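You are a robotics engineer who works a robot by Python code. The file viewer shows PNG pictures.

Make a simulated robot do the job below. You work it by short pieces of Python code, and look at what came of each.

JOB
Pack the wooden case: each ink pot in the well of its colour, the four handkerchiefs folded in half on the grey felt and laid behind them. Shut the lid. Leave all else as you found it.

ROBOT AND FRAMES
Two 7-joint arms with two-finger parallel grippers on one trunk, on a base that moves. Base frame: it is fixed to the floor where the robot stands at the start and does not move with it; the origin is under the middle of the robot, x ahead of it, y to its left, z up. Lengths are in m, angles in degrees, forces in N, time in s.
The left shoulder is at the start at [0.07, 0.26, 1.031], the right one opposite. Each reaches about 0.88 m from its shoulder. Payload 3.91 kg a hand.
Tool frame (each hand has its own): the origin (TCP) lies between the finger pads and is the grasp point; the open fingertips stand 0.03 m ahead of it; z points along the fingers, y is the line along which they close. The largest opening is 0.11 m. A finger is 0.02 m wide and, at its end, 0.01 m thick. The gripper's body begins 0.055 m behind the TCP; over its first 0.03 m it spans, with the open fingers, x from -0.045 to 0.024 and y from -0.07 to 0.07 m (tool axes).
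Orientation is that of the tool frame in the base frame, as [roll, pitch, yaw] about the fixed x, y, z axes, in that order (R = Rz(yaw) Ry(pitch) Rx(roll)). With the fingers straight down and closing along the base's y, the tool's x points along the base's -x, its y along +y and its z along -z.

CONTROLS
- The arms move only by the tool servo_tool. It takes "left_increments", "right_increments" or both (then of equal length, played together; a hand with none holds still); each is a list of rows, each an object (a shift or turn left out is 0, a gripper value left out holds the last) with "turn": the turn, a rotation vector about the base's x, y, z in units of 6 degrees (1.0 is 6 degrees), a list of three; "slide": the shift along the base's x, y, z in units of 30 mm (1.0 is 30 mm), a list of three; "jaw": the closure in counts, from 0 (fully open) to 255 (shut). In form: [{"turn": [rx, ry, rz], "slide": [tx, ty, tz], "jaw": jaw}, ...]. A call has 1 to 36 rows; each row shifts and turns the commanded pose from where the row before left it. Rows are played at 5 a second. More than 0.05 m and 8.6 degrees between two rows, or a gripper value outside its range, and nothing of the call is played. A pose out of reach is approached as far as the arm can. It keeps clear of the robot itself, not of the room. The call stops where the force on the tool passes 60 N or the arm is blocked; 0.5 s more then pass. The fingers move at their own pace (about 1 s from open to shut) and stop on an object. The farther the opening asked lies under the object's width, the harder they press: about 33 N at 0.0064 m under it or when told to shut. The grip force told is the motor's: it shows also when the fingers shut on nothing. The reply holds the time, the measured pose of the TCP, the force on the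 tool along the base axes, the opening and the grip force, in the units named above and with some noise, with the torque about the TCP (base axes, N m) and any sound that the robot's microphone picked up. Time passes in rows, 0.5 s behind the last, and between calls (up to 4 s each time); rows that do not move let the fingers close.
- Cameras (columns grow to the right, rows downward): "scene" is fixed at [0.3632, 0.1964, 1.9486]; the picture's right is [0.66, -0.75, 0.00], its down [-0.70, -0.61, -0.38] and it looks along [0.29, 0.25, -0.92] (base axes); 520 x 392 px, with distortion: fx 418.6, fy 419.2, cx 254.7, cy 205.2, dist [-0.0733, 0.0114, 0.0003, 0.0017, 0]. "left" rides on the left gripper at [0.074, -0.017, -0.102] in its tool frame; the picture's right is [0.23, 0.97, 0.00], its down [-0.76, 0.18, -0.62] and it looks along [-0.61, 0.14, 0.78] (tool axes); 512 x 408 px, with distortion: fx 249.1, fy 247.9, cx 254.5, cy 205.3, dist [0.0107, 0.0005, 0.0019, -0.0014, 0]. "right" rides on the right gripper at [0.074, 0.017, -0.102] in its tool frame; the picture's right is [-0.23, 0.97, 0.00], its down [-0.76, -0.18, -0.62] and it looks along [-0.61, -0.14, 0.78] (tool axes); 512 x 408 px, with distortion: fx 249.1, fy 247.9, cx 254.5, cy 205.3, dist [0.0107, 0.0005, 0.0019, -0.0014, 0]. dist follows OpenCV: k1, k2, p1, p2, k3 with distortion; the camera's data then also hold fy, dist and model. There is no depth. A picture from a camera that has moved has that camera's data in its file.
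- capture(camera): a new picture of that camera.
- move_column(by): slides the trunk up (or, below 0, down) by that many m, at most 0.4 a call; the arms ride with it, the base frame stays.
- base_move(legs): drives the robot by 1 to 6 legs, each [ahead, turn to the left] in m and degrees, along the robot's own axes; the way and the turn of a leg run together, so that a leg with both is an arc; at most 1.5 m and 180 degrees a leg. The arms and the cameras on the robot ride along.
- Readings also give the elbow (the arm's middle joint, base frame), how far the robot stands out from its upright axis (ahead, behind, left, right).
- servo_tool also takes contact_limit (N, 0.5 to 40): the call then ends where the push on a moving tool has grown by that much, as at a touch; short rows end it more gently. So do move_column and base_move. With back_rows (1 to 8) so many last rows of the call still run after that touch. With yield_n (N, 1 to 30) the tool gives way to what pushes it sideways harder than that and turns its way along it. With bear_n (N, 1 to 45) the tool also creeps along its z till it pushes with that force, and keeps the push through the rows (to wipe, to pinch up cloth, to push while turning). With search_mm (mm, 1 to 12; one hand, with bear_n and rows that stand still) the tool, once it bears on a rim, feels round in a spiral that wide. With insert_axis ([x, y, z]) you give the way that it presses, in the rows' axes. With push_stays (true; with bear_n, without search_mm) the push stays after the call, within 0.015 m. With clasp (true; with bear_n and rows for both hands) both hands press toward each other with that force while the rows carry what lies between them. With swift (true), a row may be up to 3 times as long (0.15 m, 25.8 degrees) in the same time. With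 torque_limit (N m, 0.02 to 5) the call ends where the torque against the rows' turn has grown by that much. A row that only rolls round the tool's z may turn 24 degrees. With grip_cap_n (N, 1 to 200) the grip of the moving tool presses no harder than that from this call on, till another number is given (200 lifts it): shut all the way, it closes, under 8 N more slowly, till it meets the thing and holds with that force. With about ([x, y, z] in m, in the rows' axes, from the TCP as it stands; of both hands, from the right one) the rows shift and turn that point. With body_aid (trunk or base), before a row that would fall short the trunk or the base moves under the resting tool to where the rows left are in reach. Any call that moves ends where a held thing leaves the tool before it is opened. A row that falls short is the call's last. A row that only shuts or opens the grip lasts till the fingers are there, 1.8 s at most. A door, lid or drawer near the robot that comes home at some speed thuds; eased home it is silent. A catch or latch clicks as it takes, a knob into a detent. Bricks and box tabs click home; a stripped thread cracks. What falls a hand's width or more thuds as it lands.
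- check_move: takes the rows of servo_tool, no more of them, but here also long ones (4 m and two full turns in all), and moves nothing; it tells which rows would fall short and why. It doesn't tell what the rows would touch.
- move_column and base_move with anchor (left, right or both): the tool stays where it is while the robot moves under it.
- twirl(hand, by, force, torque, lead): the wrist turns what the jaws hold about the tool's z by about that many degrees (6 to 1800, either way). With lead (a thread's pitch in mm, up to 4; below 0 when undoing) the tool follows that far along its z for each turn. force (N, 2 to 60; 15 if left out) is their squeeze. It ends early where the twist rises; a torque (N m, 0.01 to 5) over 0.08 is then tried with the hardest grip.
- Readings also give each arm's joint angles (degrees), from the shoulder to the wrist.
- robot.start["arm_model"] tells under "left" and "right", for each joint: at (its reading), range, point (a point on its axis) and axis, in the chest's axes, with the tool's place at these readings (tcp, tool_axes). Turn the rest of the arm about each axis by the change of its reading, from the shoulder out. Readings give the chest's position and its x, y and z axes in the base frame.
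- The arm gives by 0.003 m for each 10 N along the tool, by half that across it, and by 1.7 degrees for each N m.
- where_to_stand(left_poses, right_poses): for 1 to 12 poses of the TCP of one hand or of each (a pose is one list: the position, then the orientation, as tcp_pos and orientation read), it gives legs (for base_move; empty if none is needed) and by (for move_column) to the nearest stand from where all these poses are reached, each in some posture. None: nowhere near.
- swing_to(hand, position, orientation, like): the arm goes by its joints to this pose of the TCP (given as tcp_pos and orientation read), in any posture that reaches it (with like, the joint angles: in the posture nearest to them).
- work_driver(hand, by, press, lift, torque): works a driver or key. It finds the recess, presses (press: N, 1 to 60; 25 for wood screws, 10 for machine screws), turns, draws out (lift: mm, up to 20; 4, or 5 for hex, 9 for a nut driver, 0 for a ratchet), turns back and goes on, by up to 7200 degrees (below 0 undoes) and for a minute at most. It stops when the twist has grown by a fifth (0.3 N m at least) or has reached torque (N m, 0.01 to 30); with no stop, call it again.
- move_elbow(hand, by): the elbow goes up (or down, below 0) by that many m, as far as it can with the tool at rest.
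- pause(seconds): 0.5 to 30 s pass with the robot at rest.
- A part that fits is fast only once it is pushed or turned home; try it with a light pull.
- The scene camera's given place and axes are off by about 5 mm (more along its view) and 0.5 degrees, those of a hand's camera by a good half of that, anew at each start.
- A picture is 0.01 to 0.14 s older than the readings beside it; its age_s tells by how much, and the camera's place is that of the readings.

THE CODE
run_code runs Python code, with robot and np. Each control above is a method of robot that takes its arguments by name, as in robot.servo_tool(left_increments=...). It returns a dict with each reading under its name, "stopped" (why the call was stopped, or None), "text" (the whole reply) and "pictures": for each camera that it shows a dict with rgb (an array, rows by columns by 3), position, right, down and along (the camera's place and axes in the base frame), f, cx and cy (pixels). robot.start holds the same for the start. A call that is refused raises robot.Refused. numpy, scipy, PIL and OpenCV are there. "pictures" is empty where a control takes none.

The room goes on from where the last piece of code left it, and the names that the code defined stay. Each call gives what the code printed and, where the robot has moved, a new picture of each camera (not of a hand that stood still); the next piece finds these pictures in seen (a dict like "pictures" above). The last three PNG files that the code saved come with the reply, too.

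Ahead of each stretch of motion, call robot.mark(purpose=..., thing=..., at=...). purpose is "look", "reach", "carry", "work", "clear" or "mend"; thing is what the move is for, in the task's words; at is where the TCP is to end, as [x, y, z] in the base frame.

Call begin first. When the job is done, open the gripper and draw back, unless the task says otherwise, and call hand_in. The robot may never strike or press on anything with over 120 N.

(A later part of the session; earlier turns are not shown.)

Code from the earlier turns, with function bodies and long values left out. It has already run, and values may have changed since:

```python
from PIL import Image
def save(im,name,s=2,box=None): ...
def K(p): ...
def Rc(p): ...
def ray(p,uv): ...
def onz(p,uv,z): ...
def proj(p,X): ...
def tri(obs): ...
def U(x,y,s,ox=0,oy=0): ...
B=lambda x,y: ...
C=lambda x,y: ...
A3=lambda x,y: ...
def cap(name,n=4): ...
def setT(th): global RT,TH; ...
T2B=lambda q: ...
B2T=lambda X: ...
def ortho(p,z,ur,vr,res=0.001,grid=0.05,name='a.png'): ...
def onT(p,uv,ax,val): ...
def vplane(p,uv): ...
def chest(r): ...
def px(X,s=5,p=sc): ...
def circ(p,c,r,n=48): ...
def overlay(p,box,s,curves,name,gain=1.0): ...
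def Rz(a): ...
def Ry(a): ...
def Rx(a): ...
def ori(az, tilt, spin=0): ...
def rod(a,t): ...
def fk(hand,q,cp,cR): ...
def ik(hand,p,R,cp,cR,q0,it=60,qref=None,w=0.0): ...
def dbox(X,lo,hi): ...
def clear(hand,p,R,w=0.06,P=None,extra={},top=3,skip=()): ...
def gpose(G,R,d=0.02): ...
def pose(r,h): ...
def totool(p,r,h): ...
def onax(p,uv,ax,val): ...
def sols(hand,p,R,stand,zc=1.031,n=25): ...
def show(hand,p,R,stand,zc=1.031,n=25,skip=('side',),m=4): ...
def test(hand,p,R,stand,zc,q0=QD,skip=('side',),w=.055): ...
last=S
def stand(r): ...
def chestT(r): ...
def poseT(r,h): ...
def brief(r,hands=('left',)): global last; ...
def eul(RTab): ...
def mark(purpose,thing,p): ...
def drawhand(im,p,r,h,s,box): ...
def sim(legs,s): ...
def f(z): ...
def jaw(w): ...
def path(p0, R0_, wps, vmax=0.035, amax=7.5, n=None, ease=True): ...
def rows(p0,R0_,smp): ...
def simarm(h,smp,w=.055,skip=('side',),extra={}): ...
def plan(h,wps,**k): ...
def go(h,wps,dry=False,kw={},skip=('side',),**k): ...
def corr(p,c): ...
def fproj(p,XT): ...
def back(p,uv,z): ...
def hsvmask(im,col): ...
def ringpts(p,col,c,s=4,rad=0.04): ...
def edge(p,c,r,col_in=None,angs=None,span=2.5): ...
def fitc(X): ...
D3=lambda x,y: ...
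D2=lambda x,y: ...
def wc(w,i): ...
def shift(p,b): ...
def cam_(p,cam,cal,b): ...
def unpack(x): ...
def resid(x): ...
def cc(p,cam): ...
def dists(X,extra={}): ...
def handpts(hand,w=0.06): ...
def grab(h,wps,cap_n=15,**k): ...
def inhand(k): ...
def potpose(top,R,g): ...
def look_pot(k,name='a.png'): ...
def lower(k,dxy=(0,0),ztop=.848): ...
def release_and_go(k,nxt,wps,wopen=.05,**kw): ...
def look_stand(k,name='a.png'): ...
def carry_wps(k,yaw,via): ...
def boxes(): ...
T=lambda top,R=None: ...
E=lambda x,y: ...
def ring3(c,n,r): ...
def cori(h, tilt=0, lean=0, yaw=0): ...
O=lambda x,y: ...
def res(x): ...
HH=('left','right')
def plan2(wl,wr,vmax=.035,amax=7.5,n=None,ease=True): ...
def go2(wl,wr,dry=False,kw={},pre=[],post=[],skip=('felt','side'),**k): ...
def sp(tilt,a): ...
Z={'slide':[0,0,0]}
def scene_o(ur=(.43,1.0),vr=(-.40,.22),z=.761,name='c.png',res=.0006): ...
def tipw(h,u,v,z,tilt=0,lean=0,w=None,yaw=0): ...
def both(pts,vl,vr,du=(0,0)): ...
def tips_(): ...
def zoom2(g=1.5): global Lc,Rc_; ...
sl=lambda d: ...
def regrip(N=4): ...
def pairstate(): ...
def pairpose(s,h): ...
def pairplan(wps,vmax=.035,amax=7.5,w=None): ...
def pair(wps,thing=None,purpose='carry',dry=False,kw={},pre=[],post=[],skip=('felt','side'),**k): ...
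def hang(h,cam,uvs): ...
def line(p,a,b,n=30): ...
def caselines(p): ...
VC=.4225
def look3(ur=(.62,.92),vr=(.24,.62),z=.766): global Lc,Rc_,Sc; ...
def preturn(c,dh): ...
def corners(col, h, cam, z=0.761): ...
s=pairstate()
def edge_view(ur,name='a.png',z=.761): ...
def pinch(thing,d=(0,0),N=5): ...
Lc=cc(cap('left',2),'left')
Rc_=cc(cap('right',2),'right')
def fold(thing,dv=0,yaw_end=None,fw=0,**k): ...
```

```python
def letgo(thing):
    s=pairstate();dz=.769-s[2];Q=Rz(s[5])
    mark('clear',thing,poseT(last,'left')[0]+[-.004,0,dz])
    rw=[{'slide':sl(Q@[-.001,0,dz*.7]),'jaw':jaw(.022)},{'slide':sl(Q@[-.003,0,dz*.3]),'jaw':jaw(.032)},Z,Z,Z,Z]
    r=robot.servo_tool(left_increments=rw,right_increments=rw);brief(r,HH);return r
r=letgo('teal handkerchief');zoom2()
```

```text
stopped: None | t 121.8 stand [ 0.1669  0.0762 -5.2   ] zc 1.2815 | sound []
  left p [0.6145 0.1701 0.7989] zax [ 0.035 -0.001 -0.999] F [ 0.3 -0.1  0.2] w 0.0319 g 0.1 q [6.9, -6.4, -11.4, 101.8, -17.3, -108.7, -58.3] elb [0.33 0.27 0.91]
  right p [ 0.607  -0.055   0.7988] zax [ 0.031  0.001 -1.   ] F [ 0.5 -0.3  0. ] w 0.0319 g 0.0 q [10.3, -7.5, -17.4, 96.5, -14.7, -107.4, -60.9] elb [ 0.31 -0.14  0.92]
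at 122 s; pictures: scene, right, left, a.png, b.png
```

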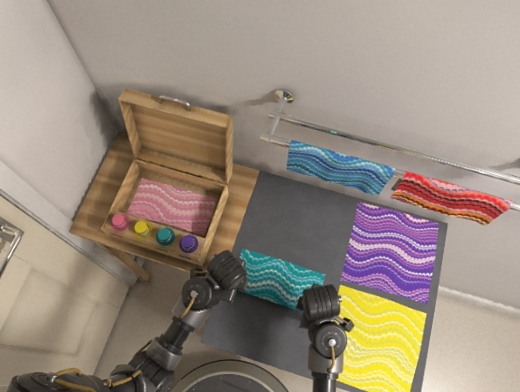

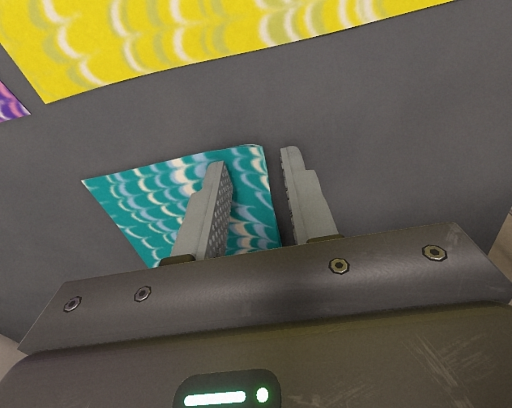

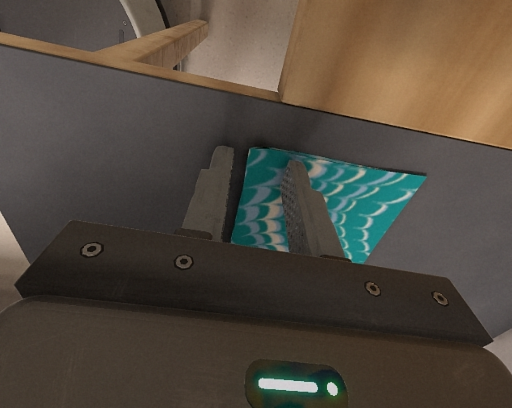

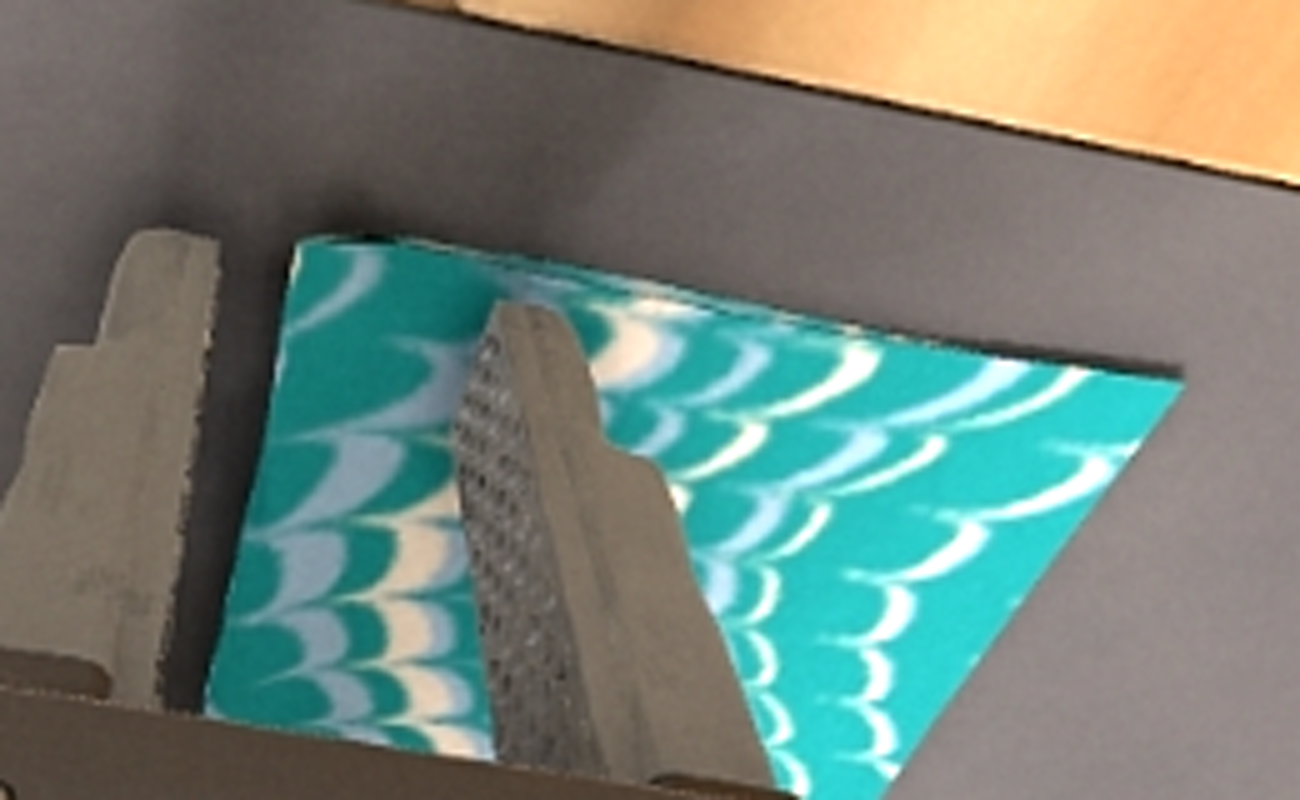

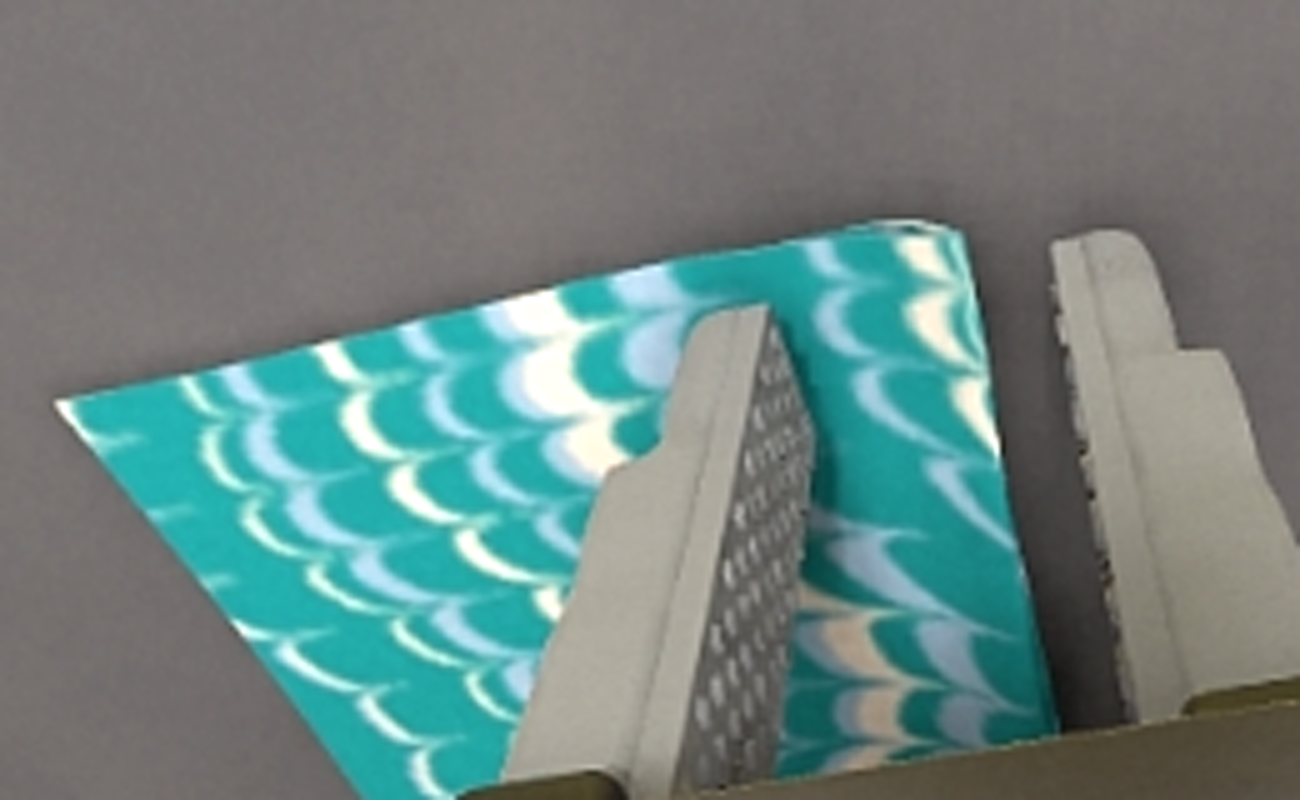

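```python
def regrip(thing,d0=-.0025,N=4):
    s=pairstate();Q=Rz(s[5]);f=lambda d:sl(Q@[d,0,0])
    mark('reach',thing,poseT(last,'left')[0]+[.011,0,-.007])
    rw=[{'slide':f(d0)},Z,Z,Z,{'slide':f(.003),'jaw':jaw(.026)},{'slide':f(.003),'jaw':jaw(.020)},{'slide':f(.003),'jaw':jaw(.014)},{'slide':f(.005),'jaw':255},Z]
    r=robot.servo_tool(left_increments=rw,right_increments=rw,bear_n=N);brief(r,HH);return r
r=regrip('teal handkerchief');zoom2()
```

```text
stopped: None | t 123.9 stand [ 0.1668  0.0762 -5.2   ] zc 1.2816 | sound []
  left p [0.6258 0.1692 0.7917] zax [ 0.033 -0.001 -0.999] F [-0.2  0.4  4.4] w 0.0019 g 32.6 q [8.4, -6.2, -11.2, 98.5, -17.2, -106.9, -58.2] elb [0.34 0.28 0.91]
  right p [ 0.6184 -0.0553  0.7928] zax [ 0.03  -0.001 -1.   ] F [ 0.2 -0.1  0. ] w 0.0019 g 33.4 q [12.0, -7.5, -17.1, 93.2, -14.6, -105.7, -61.0] elb [ 0.32 -0.14  0.92]
at 124 s; pictures: scene, right, left, a.png, b.png
```

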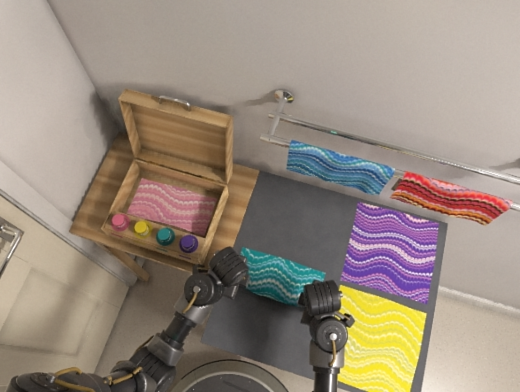

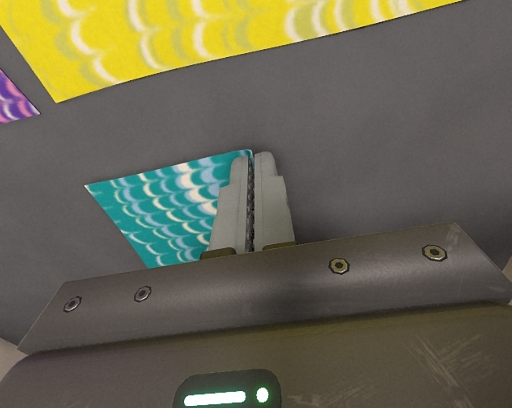

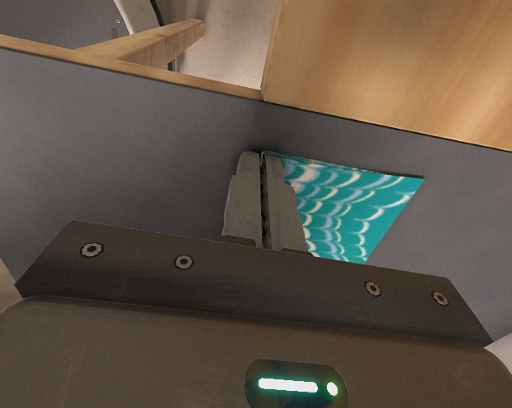

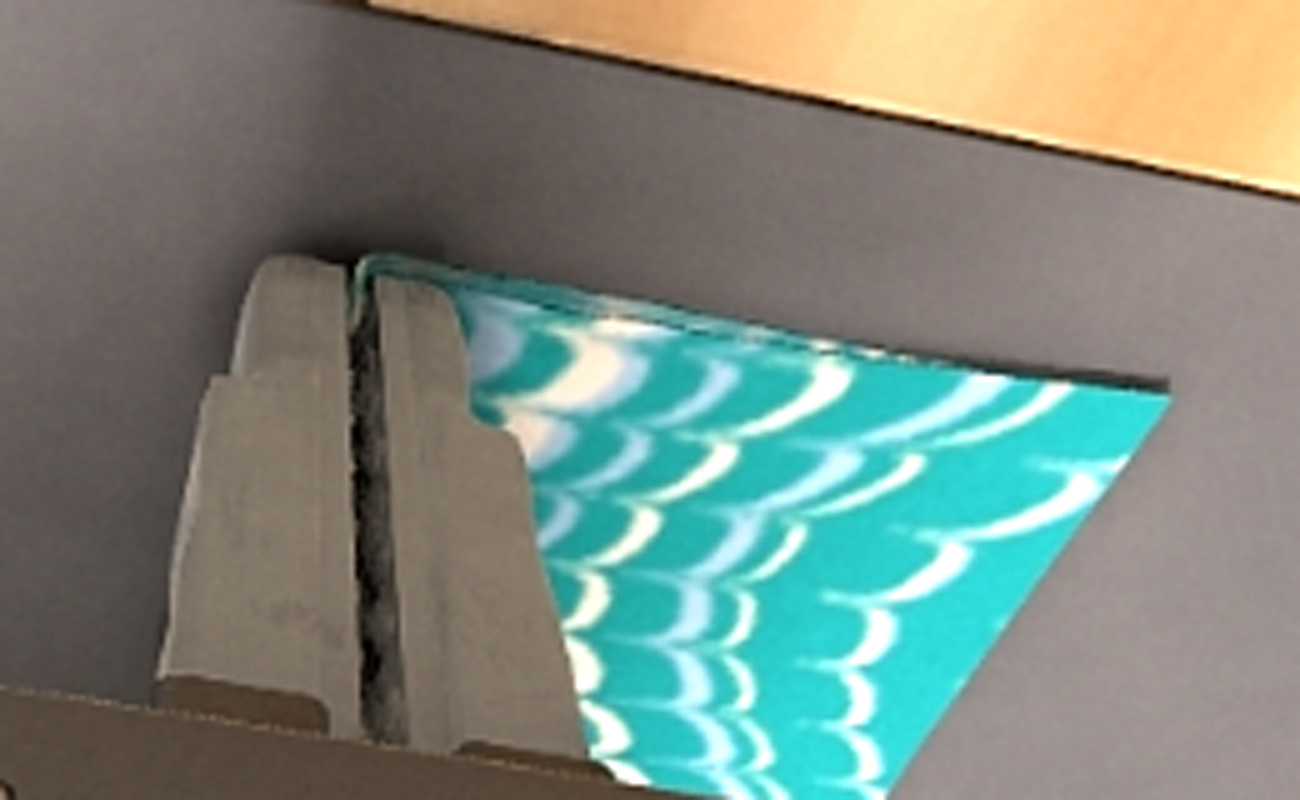

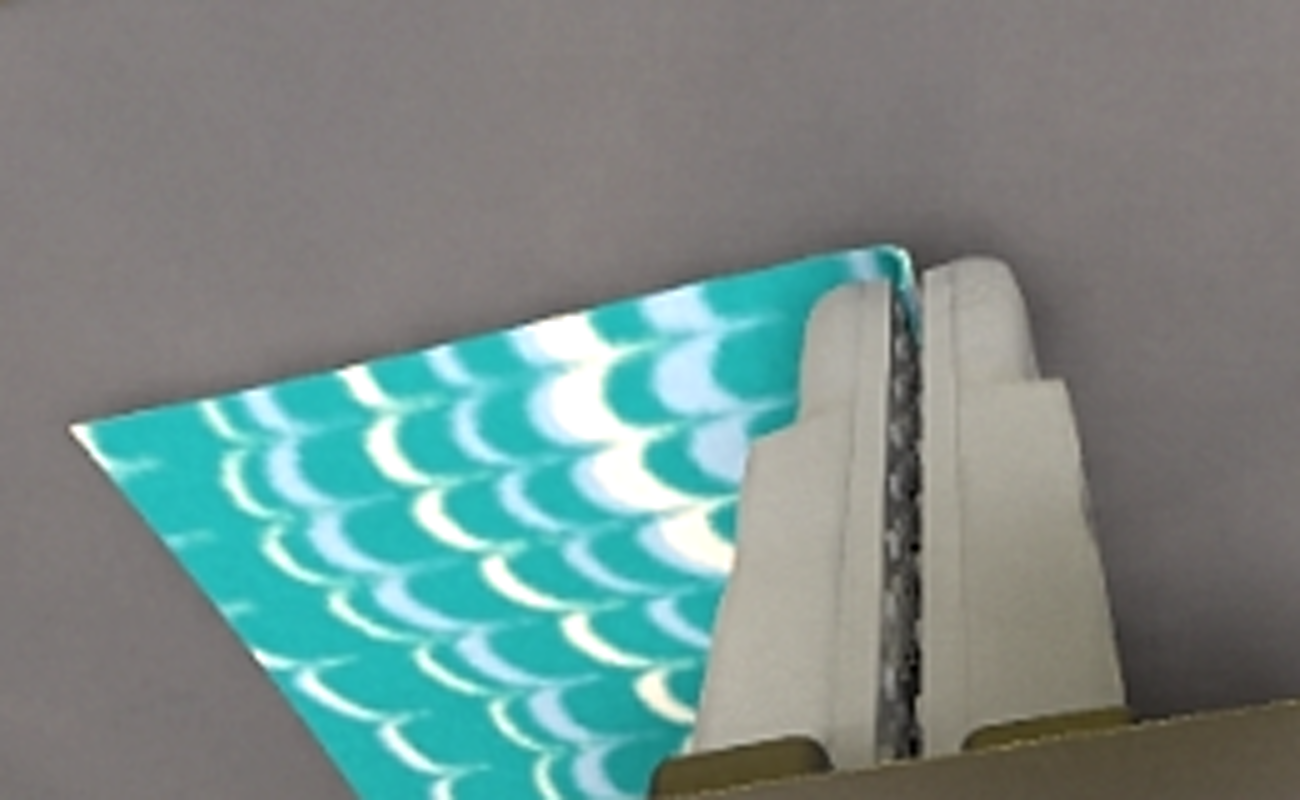

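```python
def liftturn(thing,top,yaw,legs=None):
    s=pairstate();Q=Rz(s[5]);a=s[:2]+(Q@[.012,0,0])[:2];b=s[:2]+(Q@[.055,0,0])[:2]
    r=pair([(a[0],a[1],.815,14,0,s[5]),(b[0],b[1],.875,28,0,s[5]),(top[0],top[1],.972,38,0,yaw)],thing,vmax=.032)
    assert r and r['stopped'] is None
    dh=20-stand(last)[2];c=preturn(tips_()[0],-dh);mark('carry',thing,[c[0],c[1],.995])
    r=robot.base_move(legs=legs or [[0,dh]]);brief(r,HH);print(pairstate());return r
r=liftturn('teal handkerchief',(.725,.07),-10)
r=pair([(.765,.40,.972,38,0,4),(.825,VC,.955,37,0,0),(.858,VC,.895,36,0,0)],'teal handkerchief',vmax=.036)
```

```text
9 rows [((0.085, 'cR', 'cam'), np.float64(0.0), array([  18.,   -4.,   -9.,  120.,  -19., -102.,  -68.])), ((0.165, 'rail', 'fing'), np.float64(0.0), array([  29.,    3.,  -39.,  115.,  -17., -109.,  -31.]))] right hand would fall short: row 8 (row 8: the arm would meet the robot's body; short by 0.004 m and 1.0 degrees; the last pose is in reach with the trunk moved by -0.05 m; with body_aid the robot looks for a place from which the rows are in reach)
not moved
Traceback (most recent call last):
  File "code67", line 8, in <module>
    r=liftturn('teal handkerchief',(.725,.07),-10)
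  File "code67", line 5, in liftturn
    assert r and r['stopped'] is None
           ^^^^^^^^^^^^^^^^^^^^^^^^^^
AssertionError
at 124 s; pictures: scene
```

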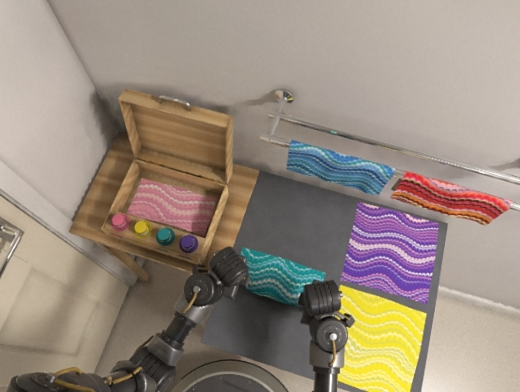

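```python
r=liftturn('teal handkerchief',(.73,.062),-2)
r=pair([(.765,.39,.972,38,0,9),(.825,VC,.955,37,0,0),(.858,VC,.895,36,0,0)],'teal handkerchief',vmax=.036)
```

```text
9 rows [((0.084, 'cR', 'cam'), np.float64(0.0), array([  21.,    2.,  -19.,  121.,  -21., -106.,  -48.])), ((0.146, 'rail', 'fing'), np.float64(0.0002), array([  26.,    0.,  -29.,  114.,  -17., -103.,  -47.]))] every row is in reach
stopped: None | t 126.9 stand [ 0.1669  0.0762 -5.2   ] zc 1.2815 | sound []
  left p [0.716  0.1759 0.9932] zax [ 0.614 -0.017 -0.789] F [ 0.  -0.7  0.1] w 0.0019 g 32.9 q [20.9, 2.5, -19.8, 120.6, -20.8, -105.6, -47.7] elb [0.42 0.32 0.94]
  right p [ 0.7086 -0.0499  0.9951] zax [ 0.614 -0.016 -0.789] F [0.2 0.5 0. ] w 0.0019 g 33.2 q [25.5, -0.1, -28.5, 114.2, -17.8, -102.9, -47.2] elb [ 0.4  -0.19  0.95]
pair [ 0.7307  0.0625  0.9705 37.8999  0.2658 -1.8703  0.2259]
stopped: None | t 128.7 stand [ 0.1662  0.0784 20.2   ] zc 1.2815 | sound []
  left p [0.6202 0.4021 0.9931] zax [ 0.561  0.25  -0.789] F [ 0.5 -0.   0. ] w 0.0019 g 32.8 q [20.9, 2.6, -19.9, 120.7, -20.8, -105.6, -47.5] elb [0.29 0.41 0.94]
  right p [0.7108 0.1956 0.9955] zax [ 0.561  0.25  -0.789] F [0.1 0.3 0. ] w 0.0019 g 33.0 q [25.6, -0.1, -28.5, 114.2, -17.8, -102.9, -47.1] elb [ 0.49 -0.06  0.95]
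[ 0.6823  0.3064  0.9706 37.9007  0.2546 23.6725  0.2255]
11 rows [((0.04, 'lid', 'fing'), np.float64(0.0001), array([ 50.,  -3.,   6.,  48., -17., -63., -97.])), ((0.038, 'lid', 'fing'), np.float64(0.0), array([ 53.,  -8., -50.,  52.,  -9., -80., -16.]))] every row is in reach
stopped: None | t 131.5 stand [ 0.1662  0.0784 20.2   ] zc 1.2815 | sound []
  left p [0.8405 0.5354 0.9189] zax [ 0.588  0.    -0.809] F [0.1 0.1 0.1] w 0.0019 g 33.0 q [50.2, -1.9, 4.8, 47.2, -18.7, -62.4, -94.1] elb [0.44 0.44 1.06]
  right p [0.8405 0.3101 0.9191] zax [ 0.591  0.002 -0.807] F [0.3 0.3 0.1] w 0.0019 g 32.7 q [53.0, -7.9, -49.8, 52.6, -8.3, -79.4, -16.4] elb [0.58 0.03 1.07]
pair [ 0.8582  0.4228  0.8948 36.0999  0.0639  0.031   0.2252]
at 131 s; pictures: scene, right, left
```

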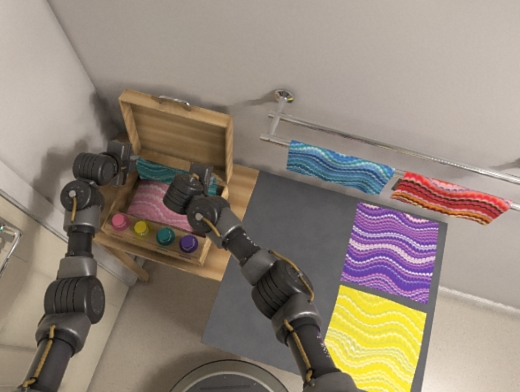

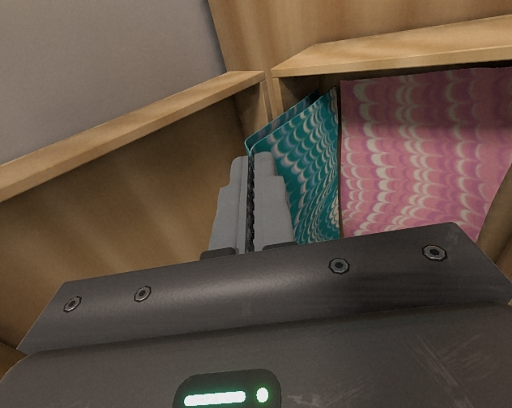

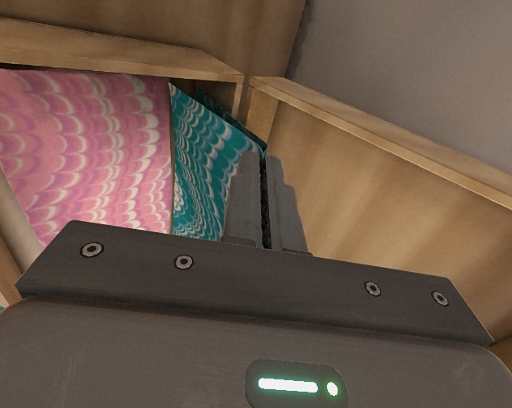

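```python
def laydown(thing,dz):
    lay=[(.859,VC,.873+dz,36),(.833,VC,.864+dz,33),(.80,VC,.842+dz,27),(.773,VC,.812+dz,18),(.759,VC,.786+dz,9)]
    r=pair(lay,thing,vmax=.022);assert r and r['stopped'] is None
    r=pair([(.762,VC,.82+dz,11),(.752,VC,.888,20)],thing,'clear',pre=[{'jaw':jaw(.032)}],vmax=.028);return r
r=laydown('teal handkerchief',.003);look3(z=.768)
```

```text
9 rows [((0.014, 'pot_pink', 'body'), np.float64(0.0001), array([ 50.,   0.,  -1.,  35., -16., -76., -93.])), ((0.014, 'pot_purple', 'body'), np.float64(0.0001), array([ 46., -16., -27.,  40., -15., -81., -24.]))] every row is in reach
stopped: None | t 134.5 stand [ 0.1662  0.0784 20.2   ] zc 1.2808 | sound []
  left p [0.7537 0.5353 0.8189] zax [ 0.153  0.004 -0.988] F [0.  0.  0.6] w 0.0019 g 32.8 q [50.3, 0.0, -1.2, 35.1, -15.8, -76.4, -93.7] elb [0.43 0.45 1.06]
  right p [0.7543 0.3102 0.8189] zax [ 0.15   0.    -0.989] F [0.9 0.  0. ] w 0.0019 g 32.8 q [46.6, -16.5, -26.9, 39.2, -15.4, -81.6, -24.0] elb [0.54 0.07 1.05]
pair [0.7585 0.4228 0.7892 8.7    0.0898 0.1173 0.2252]
5 rows [((0.02, 'cL', 'fing'), np.float64(0.0001), array([ 41.,  -4.,  11.,  69., -25., -92., -93.])), ((0.018, 'cR', 'fing'), np.float64(0.0), array([ 42., -13., -34.,  67., -17., -98., -18.]))] every row is in reach
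stopped: None | t 136.7 stand [ 0.1662  0.0784 20.2   ] zc 1.2808 | sound []
  left p [0.7423 0.5347 0.9157] zax [ 0.349 -0.    -0.937] F [ 0.4 -0.2  0.4] w 0.0319 g 0.1 q [41.4, -3.6, 11.2, 69.0, -26.1, -91.6, -91.8] elb [0.4  0.42 1.02]
  right p [0.7423 0.3091 0.9161] zax [ 0.347  0.002 -0.938] F [ 0.4  0.  -0.2] w 0.0319 g 0.1 q [42.3, -12.8, -34.3, 67.8, -17.3, -98.3, -17.6] elb [0.53 0.04 1.03]
pair [ 0.7527  0.4219  0.8878 20.3501  0.0497 -0.0337  0.2255]
at 137 s; pictures: scene, right, left, a.png, b.png, c.png
```

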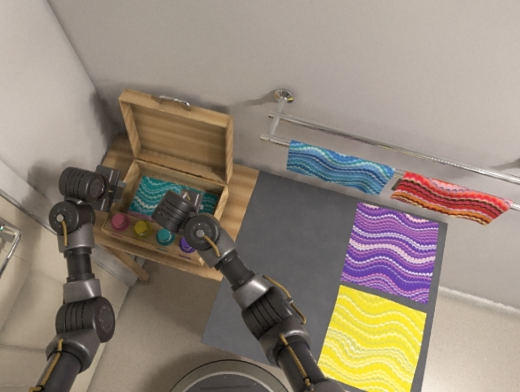

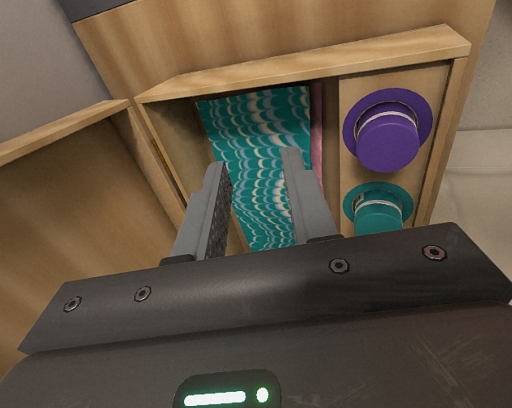

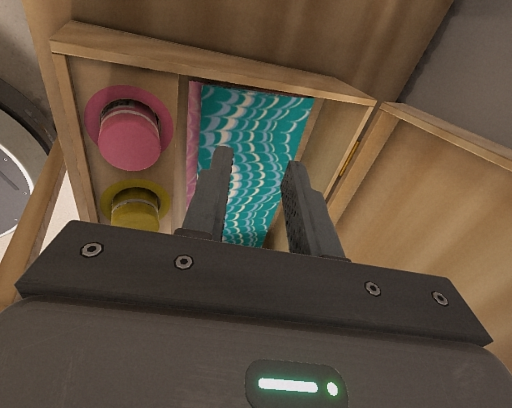

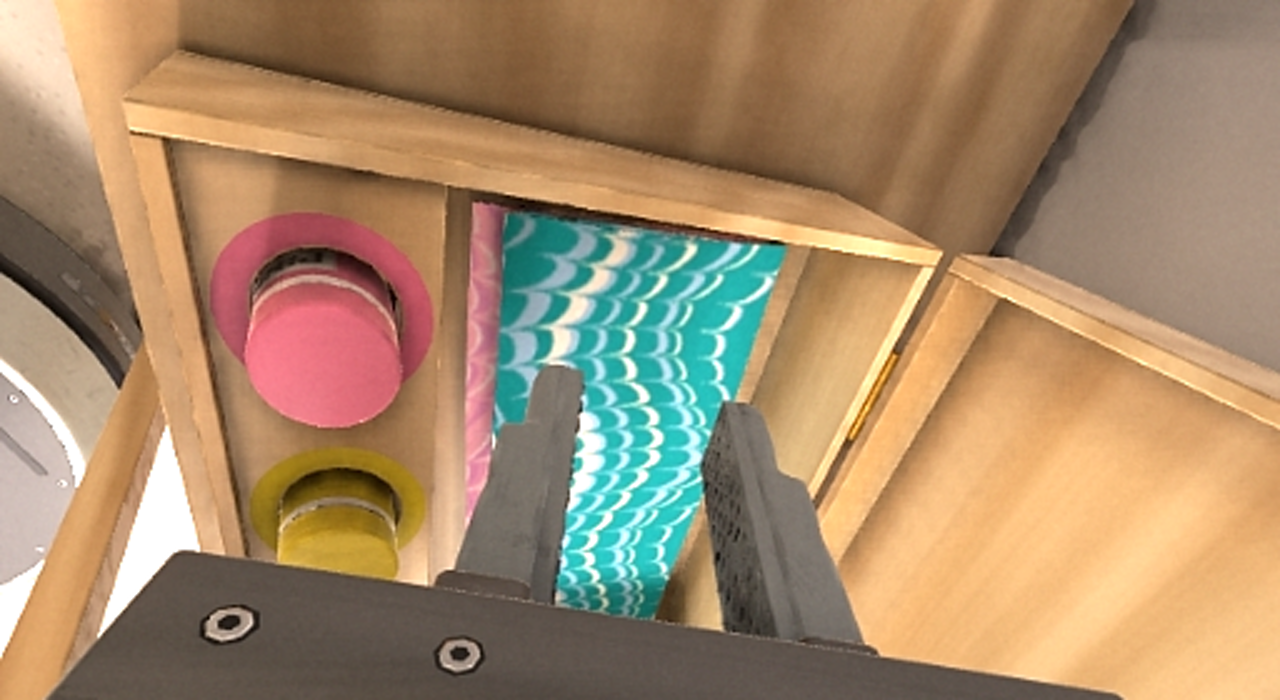

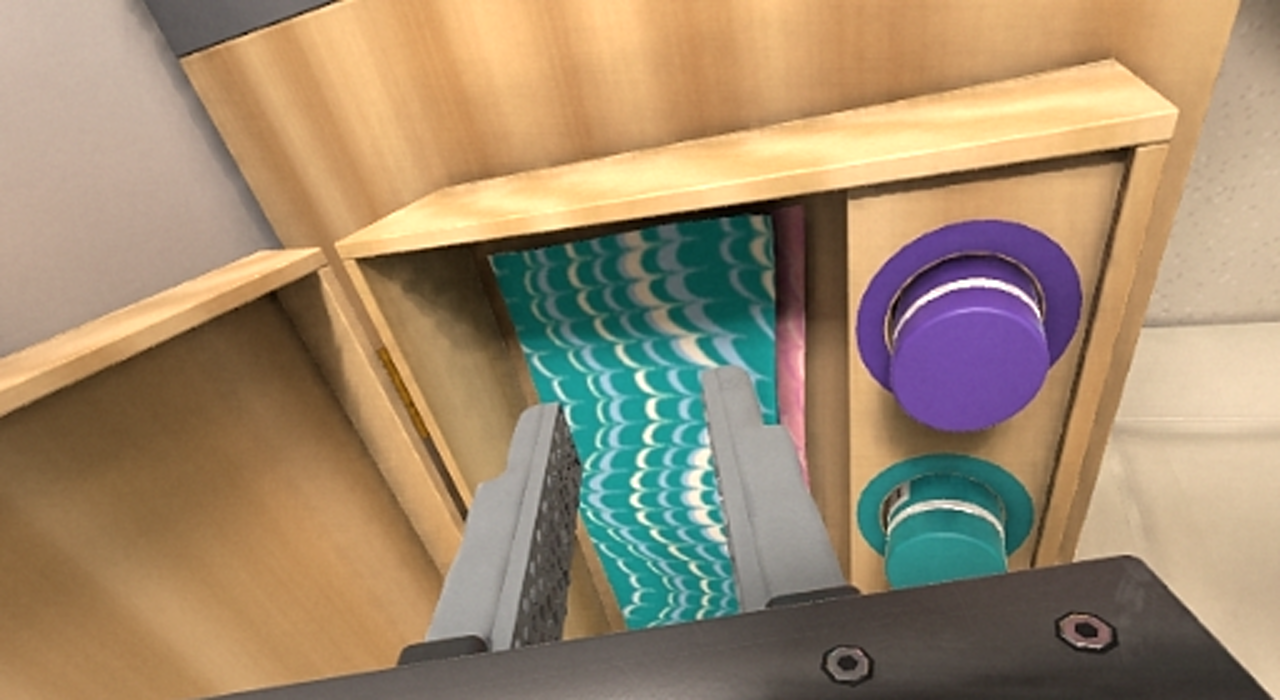

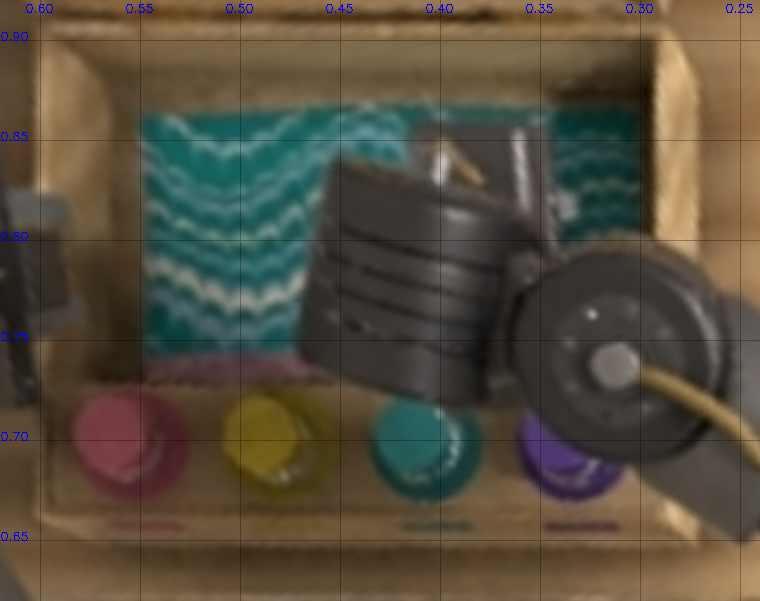

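```python
def ptest(s,hd,zc=1.281):
    o=[]
    for h in HH:
        p,R=pairpose(s,h);q,e,el,c=test(h,p,R,[*stand(last)[:2],hd],zc,q0=np.array([20,-5,-15,80,-10,-100,-60.]),skip=('felt','side'),w=.04);o.append((q.tolist(),float(e),c[0]))
    return o
for hd in (-18,-24,-30):
    print('hd',hd)
    for nm,s in (('y pinch',(.582,-.238,.762,0,0,-2,.225)),('y top',(.665,-.238,.877,23,0,-2,.225)),('y end',(.53,-.238,.765,2,0,-2,.225)),('p press',(.75,-.238,.762,0,0,0,.225)),('p press tilt',(.745,-.238,.762,20,0,0,.225)),('p pinch',(.68,-.238,.762,0,0,0,.225))):
        print('  ',nm,*ptest(s,hd))
```

```text
hd -18
   y pinch ([21, -17, -37, 73, 1, -100, -35], 0.0, (0.232, 'cR', 'upper')) ([19, -2, 12, 86, -23, -106, -94], 0.0, (0.241, 'rail', 'wr'))
   y top ([34, -8, -51, 87, -1, -105, -23], 0.0001, (0.178, 'cR', 'upper')) ([24, -10, 19, 99, -22, -101, -102], 0.0001, (0.201, 'rail', 'body'))
   y end ([17, -15, -45, 81, 1, -103, -28], 0.0, (0.237, 'cR', 'upper')) ([11, -5, 17, 98, -23, -108, -100], 0.0, (0.3, 'rail', 'wr'))
   p press ([48, -20, -17, 29, 0, -80, -46], 0.0001, (0.071, 'rail', 'wr')) ([56, 0, -5, 19, -14, -74, -91], 0.0002, (0.071, 'rail', 'wr'))
   p press tilt ([36, -12, -44, 55, 4, -80, -32], 0.0, (0.152, 'rail', 'wr')) ([34, 1, 2, 59, -23, -73, -87], 0.0, (0.152, 'rail', 'wr'))
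   p pinch ([33, -19, -26, 55, 1, -93, -41], 0.0, (0.14, 'rail', 'wr')) ([35, 0, 3, 59, -22, -94, -89], 0.0, (0.14, 'rail', 'wr'))
hd -24
   y pinch ([19, -13, -33, 80, 2, -103, -34], 0.0001, (0.219, 'cR', 'upper')) ([23, -4, 5, 79, -25, -103, -91], 0.0001, (0.241, 'rail', 'wr'))
   y top ([32, -3, -48, 93, 0, -109, -22], 0.0001, (0.161, 'cR', 'upper')) ([27, -11, 12, 93, -24, -98, -97], 0.0, (0.201, 'rail', 'body'))
   y end ([15, -11, -42, 87, 2, -105, -27], 0.0, (0.223, 'cR', 'upper')) ([15, -5, 10, 93, -25, -106, -97], 0.0, (0.3, 'rail', 'wr'))
   p press ([40, -14, -16, 47, 1, -89, -46], 0.0, (0.071, 'rail', 'wr')) ([56, -8, -5, 20, 0, -75, -105], 0.0205, (0.071, 'rail', 'wr'))
   p press tilt ([33, -5, -41, 64, 5, -84, -31], 0.0, (0.152, 'rail', 'wr')) ([40, -2, -6, 48, -22, -67, -86], 0.0, (0.152, 'rail', 'wr'))
   p pinch ([29, -14, -23, 65, 2, -97, -41], 0.0, (0.14, 'rail', 'wr')) ([42, -3, -4, 47, -22, -89, -87], 0.0, (0.14, 'rail', 'wr'))
hd -30
   y pinch ([16, -9, -30, 87, 3, -105, -34], 0.0, (0.209, 'cR', 'upper')) ([27, -6, -2, 72, -25, -100, -89], 0.0001, (0.241, 'rail', 'wr'))
   y top ([29, 2, -44, 99, 0, -111, -20], 0.0001, (0.147, 'cR', 'upper')) ([30, -12, 5, 86, -26, -95, -93], 0.0, (0.201, 'rail', 'body'))
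   y end ([13, -7, -39, 93, 3, -107, -26], 0.0, (0.211, 'cF', 'upper')) ([19, -7, 3, 86, -26, -104, -93], 0.0, (0.3, 'rail', 'wr'))
   p press ([35, -9, -13, 58, 1, -94, -46], 0.0, (0.071, 'rail', 'wr')) ([56, -14, -9, 20, 0, -75, -105], 0.0445, (0.071, 'rail', 'wr'))
   p press tilt ([29, 0, -38, 73, 6, -88, -30], 0.0, (0.152, 'rail', 'wr')) ([48, -7, -13, 33, -20, -60, -86], 0.0, (0.152, 'rail', 'wr'))
   p pinch ([26, -9, -19, 73, 2, -100, -41], 0.0, (0.14, 'rail', 'wr')) ([50, -8, -11, 30, -19, -80, -88], 0.0, (0.14, 'rail', 'wr'))
at 137 s; pictures: none, as the robot has not moved
```

```python
dh=-20-stand(last)[2]
r=pair([(.68,.26,.888,26,0,27)],'yellow handkerchief','reach',w=.04,vmax=.04);assert r
c=preturn(tips_()[0],-dh);mark('reach','yellow handkerchief',[c[0],c[1],.915])
r=robot.base_move(legs=[[0,dh]]);brief(r,HH);print(pairstate())
r=pair([(.60,-.222,.82,14,0,-4),(.583,-.238,.782,3,0,-1.9),(.582,-.238,.766,0,0,-1.9,.225)],'yellow handkerchief','reach',vmax=.035)
if r:
    Lc=cc(cap('left',2),'left');Rc_=cc(cap('right',2),'right');edge_view((.44,.73));print(tips_())
```

```text
8 rows [((0.026, 'pot_yellow', 'fing'), np.float64(0.0001), array([  20.,    2.,  -28.,  110.,  -16., -106.,  -41.])), ((0.035, 'pot_purple', 'fing'), np.float64(0.0), array([  18.,   -9.,   -7.,  107.,  -34., -102.,  -56.]))] every row is in reach
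stopped: None | t 138.7 stand [ 0.1662  0.0784 20.2   ] zc 1.2816 | sound []
  left p [0.6161 0.3547 0.9156] zax [ 0.387  0.2   -0.9  ] F [0.  0.3 0.3] w 0.04 g 0.3 q [19.9, 2.2, -29.4, 110.1, -13.0, -106.0, -42.3] elb [0.29 0.4  0.93]
  right p [0.719  0.1534 0.9152] zax [ 0.391  0.195 -0.9  ] F [ 0.5  0.4 -0.4] w 0.0397 g 0.1 q [17.9, -8.3, -7.4, 106.8, -34.2, -101.5, -56.5] elb [ 0.44 -0.04  0.94]
pair [ 0.6792  0.26    0.8884 25.8509 -0.0693 27.0938  0.2262]
stopped: None | t 142.1 stand [  0.1657   0.0747 -21.6   ] zc 1.2815 | sound []
  left p [ 0.687  -0.0163  0.9147] zax [ 0.42  -0.11  -0.901] F [-0.2 -0.2  0.1] w 0.04 g 0.1 q [19.9, 2.1, -29.3, 109.9, -13.1, -105.8, -42.4] elb [0.47 0.24 0.93]
  right p [ 0.6294 -0.2347  0.9154] zax [ 0.422 -0.115 -0.9  ] F [ 0.5 -0.2 -0.1] w 0.0397 g 0.1 q [17.9, -6.3, -11.0, 107.1, -26.6, -101.2, -60.1] elb [ 0.29 -0.2   0.93]
[  0.6708  -0.1289   0.888   25.8006  -0.1049 -14.7351   0.226 ]
8 rows [((0.146, 'cR', 'upper'), np.float64(0.0), array([  20.,  -15.,  -32.,   78.,   -7., -102.,  -29.])), ((0.227, 'rail', 'body'), np.float64(0.0), array([  22.,   -4.,   10.,   82.,  -29., -105.,  -89.]))] left hand would fall short: row 3, 4 (row 3: the arm would meet the robot's body; short by 0.01 m and 1.0 degrees; another posture of the arm reaches the last pose; with body_aid the robot looks for a place from which the rows are in reach)
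not moved
at 142 s; pictures: scene, right, left
```

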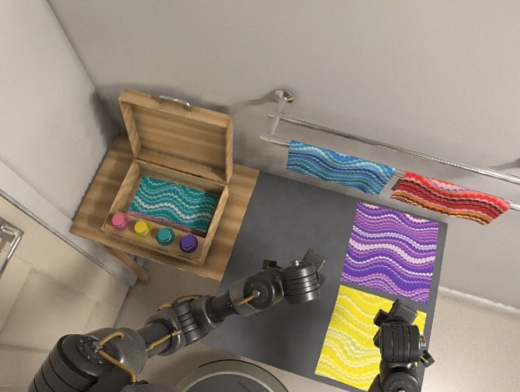

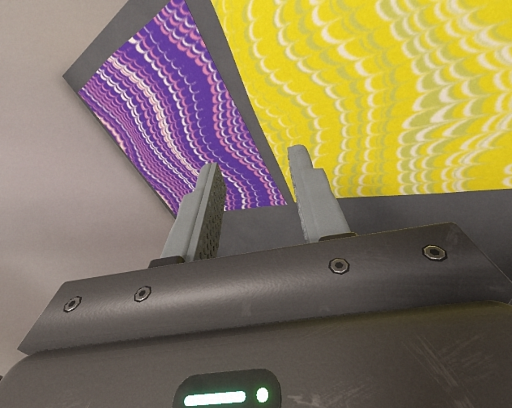

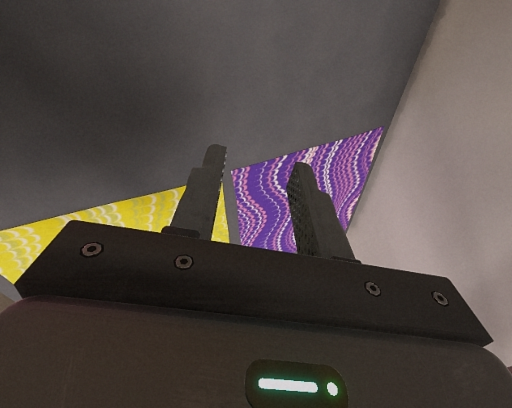

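```python
def foldw(s,fw,tl=(8,18,23,24,24,20,12,2),ln=0):
    y=s[5]
    def P(du,z,tilt,l): 
        q=np.array(s[:2])+(Rz(y)@[du,0,0])[:2];return (q[0],q[1],z,tilt,l,y)
    D=[(.1*fw,.80),(.5*fw,.85),(fw-.005,.877),(fw-.03,.877),(fw-.062,.863),(fw-.095,.83),(fw-.12,.795),(fw-.138,.767)]
    return [P(d,z,t,ln*f) for (d,z),t,f in zip(D,tl,(.4,.9,1,1,1,.8,.4,0))]
s_p=(.582,-.238,.766,0,0,-1.9,.225)
for app in ([(.605,-.222,.825,24,0,-5),(.585,-.238,.785,9,0,-1.9),s_p],[(.605,-.222,.82,18,-8,-5),(.584,-.238,.782,5,-3,-1.9),s_p]):
    pair(app,dry=True,vmax=.035)
    for tl,ln in (((8,18,23,24,24,20,12,2),0),((13,26,32,33,32,26,15,2),0)):
        pair(app+foldw(s_p,.085,tl,ln),dry=True,vmax=.03)
```

```text
9 rows [((0.144, 'cR', 'upper'), np.float64(0.0), array([  20.,  -15.,  -31.,   78.,  -10., -102.,  -27.])), ((0.228, 'rail', 'body'), np.float64(0.0), array([  22.,   -4.,   10.,   82.,  -29., -105.,  -89.]))] left hand would fall short: row 3, 4, 5 (row 3: the arm would meet the robot's body; short by 0.009 m and 1.0 degrees; another posture of the arm reaches the last pose; with body_aid the robot looks for a place from which the rows are in reach)
not moved
22 rows [((0.144, 'cR', 'upper'), np.float64(0.0001), array([  15.,  -13.,  -40.,   86.,   -8., -104.,  -21.])), ((0.208, 'rail', 'body'), np.float64(0.0), array([  14.,   -7.,   16.,   95.,  -32., -108.,  -93.]))] left hand would fall short: row 4, 5, 6, 13, 15, 16, 17 (row 4: the arm would meet the robot's body; short by 0.024 m and 2.0 degrees; another posture of the arm reaches the last pose; with body_aid the robot looks for a place from which the rows are in reach)
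not moved
23 rows [((0.144, 'cR', 'upper'), np.float64(0.0001), array([  15.,  -13.,  -40.,   86.,   -7., -104.,  -22.])), ((0.22, 'rail', 'body'), np.float64(0.0001), array([  14.,   -7.,   17.,   95.,  -33., -108.,  -93.]))] left hand would fall short: row 4, 5, 6, 13, 14, 16, 17, 22 (row 4: the arm would meet the robot's body; short by 0.025 m and 2.0 degrees; another posture of the arm reaches the last pose; with body_aid the robot looks for a place from which the rows are in reach)
not moved
9 rows [((0.151, 'cR', 'upper'), np.float64(0.0), array([  20.,  -15.,  -32.,   78.,   -7., -102.,  -29.])), ((0.226, 'rail', 'body'), np.float64(0.0001), array([  22.,   -4.,   10.,   82.,  -31., -105.,  -88.]))] left hand would fall short: row 8, 9 (row 8: the arm would meet the robot's body; short by 0.017 m and 6.0 degrees; another posture of the arm reaches the last pose; with body_aid the robot looks for a place from which the rows are in reach)
not moved
21 rows [((0.151, 'cR', 'upper'), np.float64(0.0002), array([  15.,  -13.,  -41.,   86.,   -6., -104.,  -23.])), ((0.21, 'rail', 'body'), np.float64(0.0001), array([  15.,   -7.,   17.,   95.,  -35., -108.,  -92.]))] left hand would fall short: row 7, 8, 11, 12, 14, 15, 16, 20, 21 (row 7: the arm would meet the robot's body; short by 0.01 m and 3.0 degrees; another posture of the arm reaches the last pose; with body_aid the robot looks for a place from which the rows are in reach)
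not moved
22 rows [((0.151, 'cR', 'upper'), np.float64(0.0002), array([  15.,  -13.,  -41.,   86.,   -5., -104.,  -23.])), ((0.22, 'rail', 'body'), np.float64(0.0002), array([  14.,   -7.,   17.,   95.,  -33., -108.,  -93.]))] left hand would fall short: row 7, 8, 11, 12, 13, 15, 16, 20, 21, 22 (row 7: the arm would meet the robot's body; short by 0.012 m and 4.0 degrees; another posture of the arm reaches the last pose; with body_aid the robot looks for a place from which the rows are in reach)
not moved
at 142 s; pictures: scene
```

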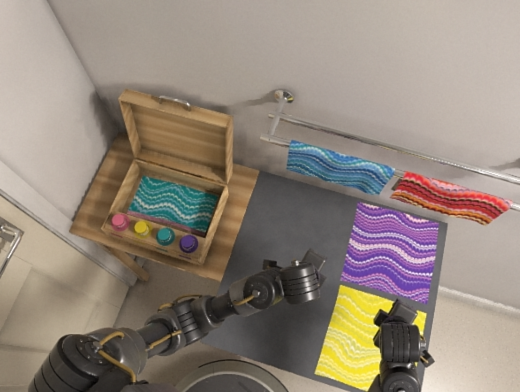

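```python
def family(h,p,R,q0,cp,cR,n=9,step=8):
    q,e=ik(h,p,R,cp,cR,q0,it=100);o=[]
    for k in range(n):
        P,A,t,Rt=fk(h,q,cp,cR);o.append((np.round(q).astype(int).tolist(),np.round(P[3],2).tolist(),round(float(e),4)))
        J=np.vstack([np.cross(A,t-P).T,A.T]);nv=np.linalg.svd(J)[2][-1];nv*=np.sign(nv[1])
        q,e=ik(h,p,R,cp,cR,q+nv*step*2,it=50)
    return o
cp,cR=chestT(last)
print('now');[print('  ',x) for x in family('left',*poseT(last,'left'),np.array(last['left_joint angles']),cp,cR,7)]
for nm,s in (('pinch',s_p),('top',(.665,-.238,.877,23,0,-2,.225)),('end',(.53,-.238,.765,2,0,-2,.225))):
    print(nm);[print('  ',x) for x in family('left',*pairpose(s,'left'),np.array([20,-15,-32,78,-7,-102,-29.]),cp,cR,7)]
```

```text
now
   ([20, 2, -29, 110, -13, -106, -42], [0.47, 0.24, 0.93], 0.0)
   ([22, 6, -36, 110, 0, -106, -48], [0.48, 0.25, 0.94], 0.0)
   ([25, 9, -43, 110, 13, -106, -53], [0.5, 0.26, 0.95], 0.0)
   ([28, 11, -50, 110, 25, -106, -59], [0.52, 0.27, 0.96], 0.0)
   ([31, 13, -57, 109, 38, -107, -64], [0.54, 0.27, 0.97], 0.0)
   ([36, 15, -65, 108, 50, -108, -69], [0.56, 0.27, 0.99], 0.0)
   ([40, 15, -72, 107, 62, -110, -74], [0.58, 0.27, 1.0], 0.0)
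pinch
   ([20, -15, -32, 78, -7, -102, -29], [0.42, 0.14, 0.95], 0.0)
   ([20, -14, -36, 78, 6, -102, -38], [0.42, 0.14, 0.95], 0.0)
   ([21, -13, -40, 77, 18, -103, -46], [0.43, 0.14, 0.95], 0.0)
   ([23, -13, -44, 76, 31, -103, -55], [0.43, 0.13, 0.95], 0.0)
   ([21, -13, -40, 77, 18, -103, -46], [0.43, 0.14, 0.95], 0.0)
   ([23, -13, -44, 76, 31, -103, -55], [0.43, 0.13, 0.95], 0.0)
   ([21, -13, -40, 77, 18, -103, -46], [0.43, 0.14, 0.95], 0.0)
top
   ([32, -6, -46, 91, -7, -107, -19], [0.5, 0.16, 0.97], 0.0)
   ([33, -4, -52, 91, 6, -107, -26], [0.51, 0.16, 0.98], 0.0)
   ([35, -3, -57, 90, 19, -108, -34], [0.52, 0.16, 0.98], 0.0)
   ([38, -3, -63, 89, 31, -108, -41], [0.53, 0.16, 0.99], 0.0)
   ([40, -2, -68, 88, 44, -109, -49], [0.54, 0.16, 1.0], 0.0)
   ([38, -3, -63, 89, 31, -108, -41], [0.53, 0.16, 0.99], 0.0)
   ([40, -2, -68, 88, 44, -109, -49], [0.54, 0.16, 1.0], 0.0)
end
   ([15, -13, -40, 85, -6, -104, -23], [0.4, 0.15, 0.94], 0.0001)
   ([16, -12, -45, 85, 7, -104, -31], [0.4, 0.16, 0.94], 0.0)
   ([18, -11, -50, 84, 20, -104, -39], [0.41, 0.16, 0.94], 0.0)
   ([20, -11, -54, 83, 32, -105, -48], [0.42, 0.15, 0.94], 0.0)
   ([22, -11, -59, 81, 45, -106, -56], [0.43, 0.15, 0.95], 0.0)
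   ([20, -11, -54, 83, 32, -105, -48], [0.42, 0.15, 0.94], 0.0)
   ([22, -11, -59, 81, 45, -106, -56], [0.43, 0.15, 0.95], 0.0)
at 142 s; pictures: none, as the robot has not moved
```

```python
mark('reach','yellow handkerchief',poseT(last,'left')[0])
r=robot.move_elbow(hand='left',by=0.035);brief(r,HH)
app=[(.60,-.222,.82,14,0,-4),(.583,-.238,.782,3,0,-1.9),s_p]
pair(app,dry=True,vmax=.035)
pair(app+foldw(s_p,.085),dry=True,vmax=.03)
```

```text
stopped: None | t 143.5 stand [  0.1657   0.0747 -21.6   ] zc 1.2813 | sound []
  left p [ 0.6868 -0.0165  0.9149] zax [ 0.421 -0.11  -0.9  ] F [ 0.3 -0.5  0.1] w 0.04 g 0.1 q [29.8, 12.3, -54.1, 109.3, 32.3, -106.7, -61.7] elb [0.53 0.27 0.96]
  right p [ 0.6292 -0.2349  0.9153] zax [ 0.422 -0.115 -0.9  ] F [ 0.3 -0.  -0.4] w 0.0397 g 0.0 q [17.8, -6.4, -11.0, 107.2, -26.6, -101.2, -60.1] elb [ 0.29 -0.2   0.93]
8 rows [((0.114, 'cR', 'upper'), np.float64(0.0), array([  23.,  -13.,  -45.,   76.,   34., -103.,  -57.])), ((0.227, 'rail', 'body'), np.float64(0.0), array([  22.,   -4.,    9.,   82.,  -29., -105.,  -89.]))] left hand would fall short: row 3, 8 (row 3: the arm would meet the robot's body; short by 0.018 m and 2.0 degrees; another posture of the arm reaches the last pose; with body_aid the robot looks for a place from which the rows are in reach)
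not moved
21 rows [((0.114, 'cR', 'upper'), np.float64(0.0001), array([  20.,  -10.,  -56.,   83.,   37., -106.,  -50.])), ((0.207, 'rail', 'body'), np.float64(0.0), array([  14.,   -7.,   16.,   95.,  -32., -108.,  -93.]))] left hand would fall short: row 3, 4, 5, 11, 12, 14, 15, 16 (row 3: the arm would meet the robot's body; short by 0.008 m and 1.0 degrees; another posture of the arm reaches the last pose; with body_aid the robot looks for a place from which the rows are in reach)
not moved
at 144 s; pictures: scene
```

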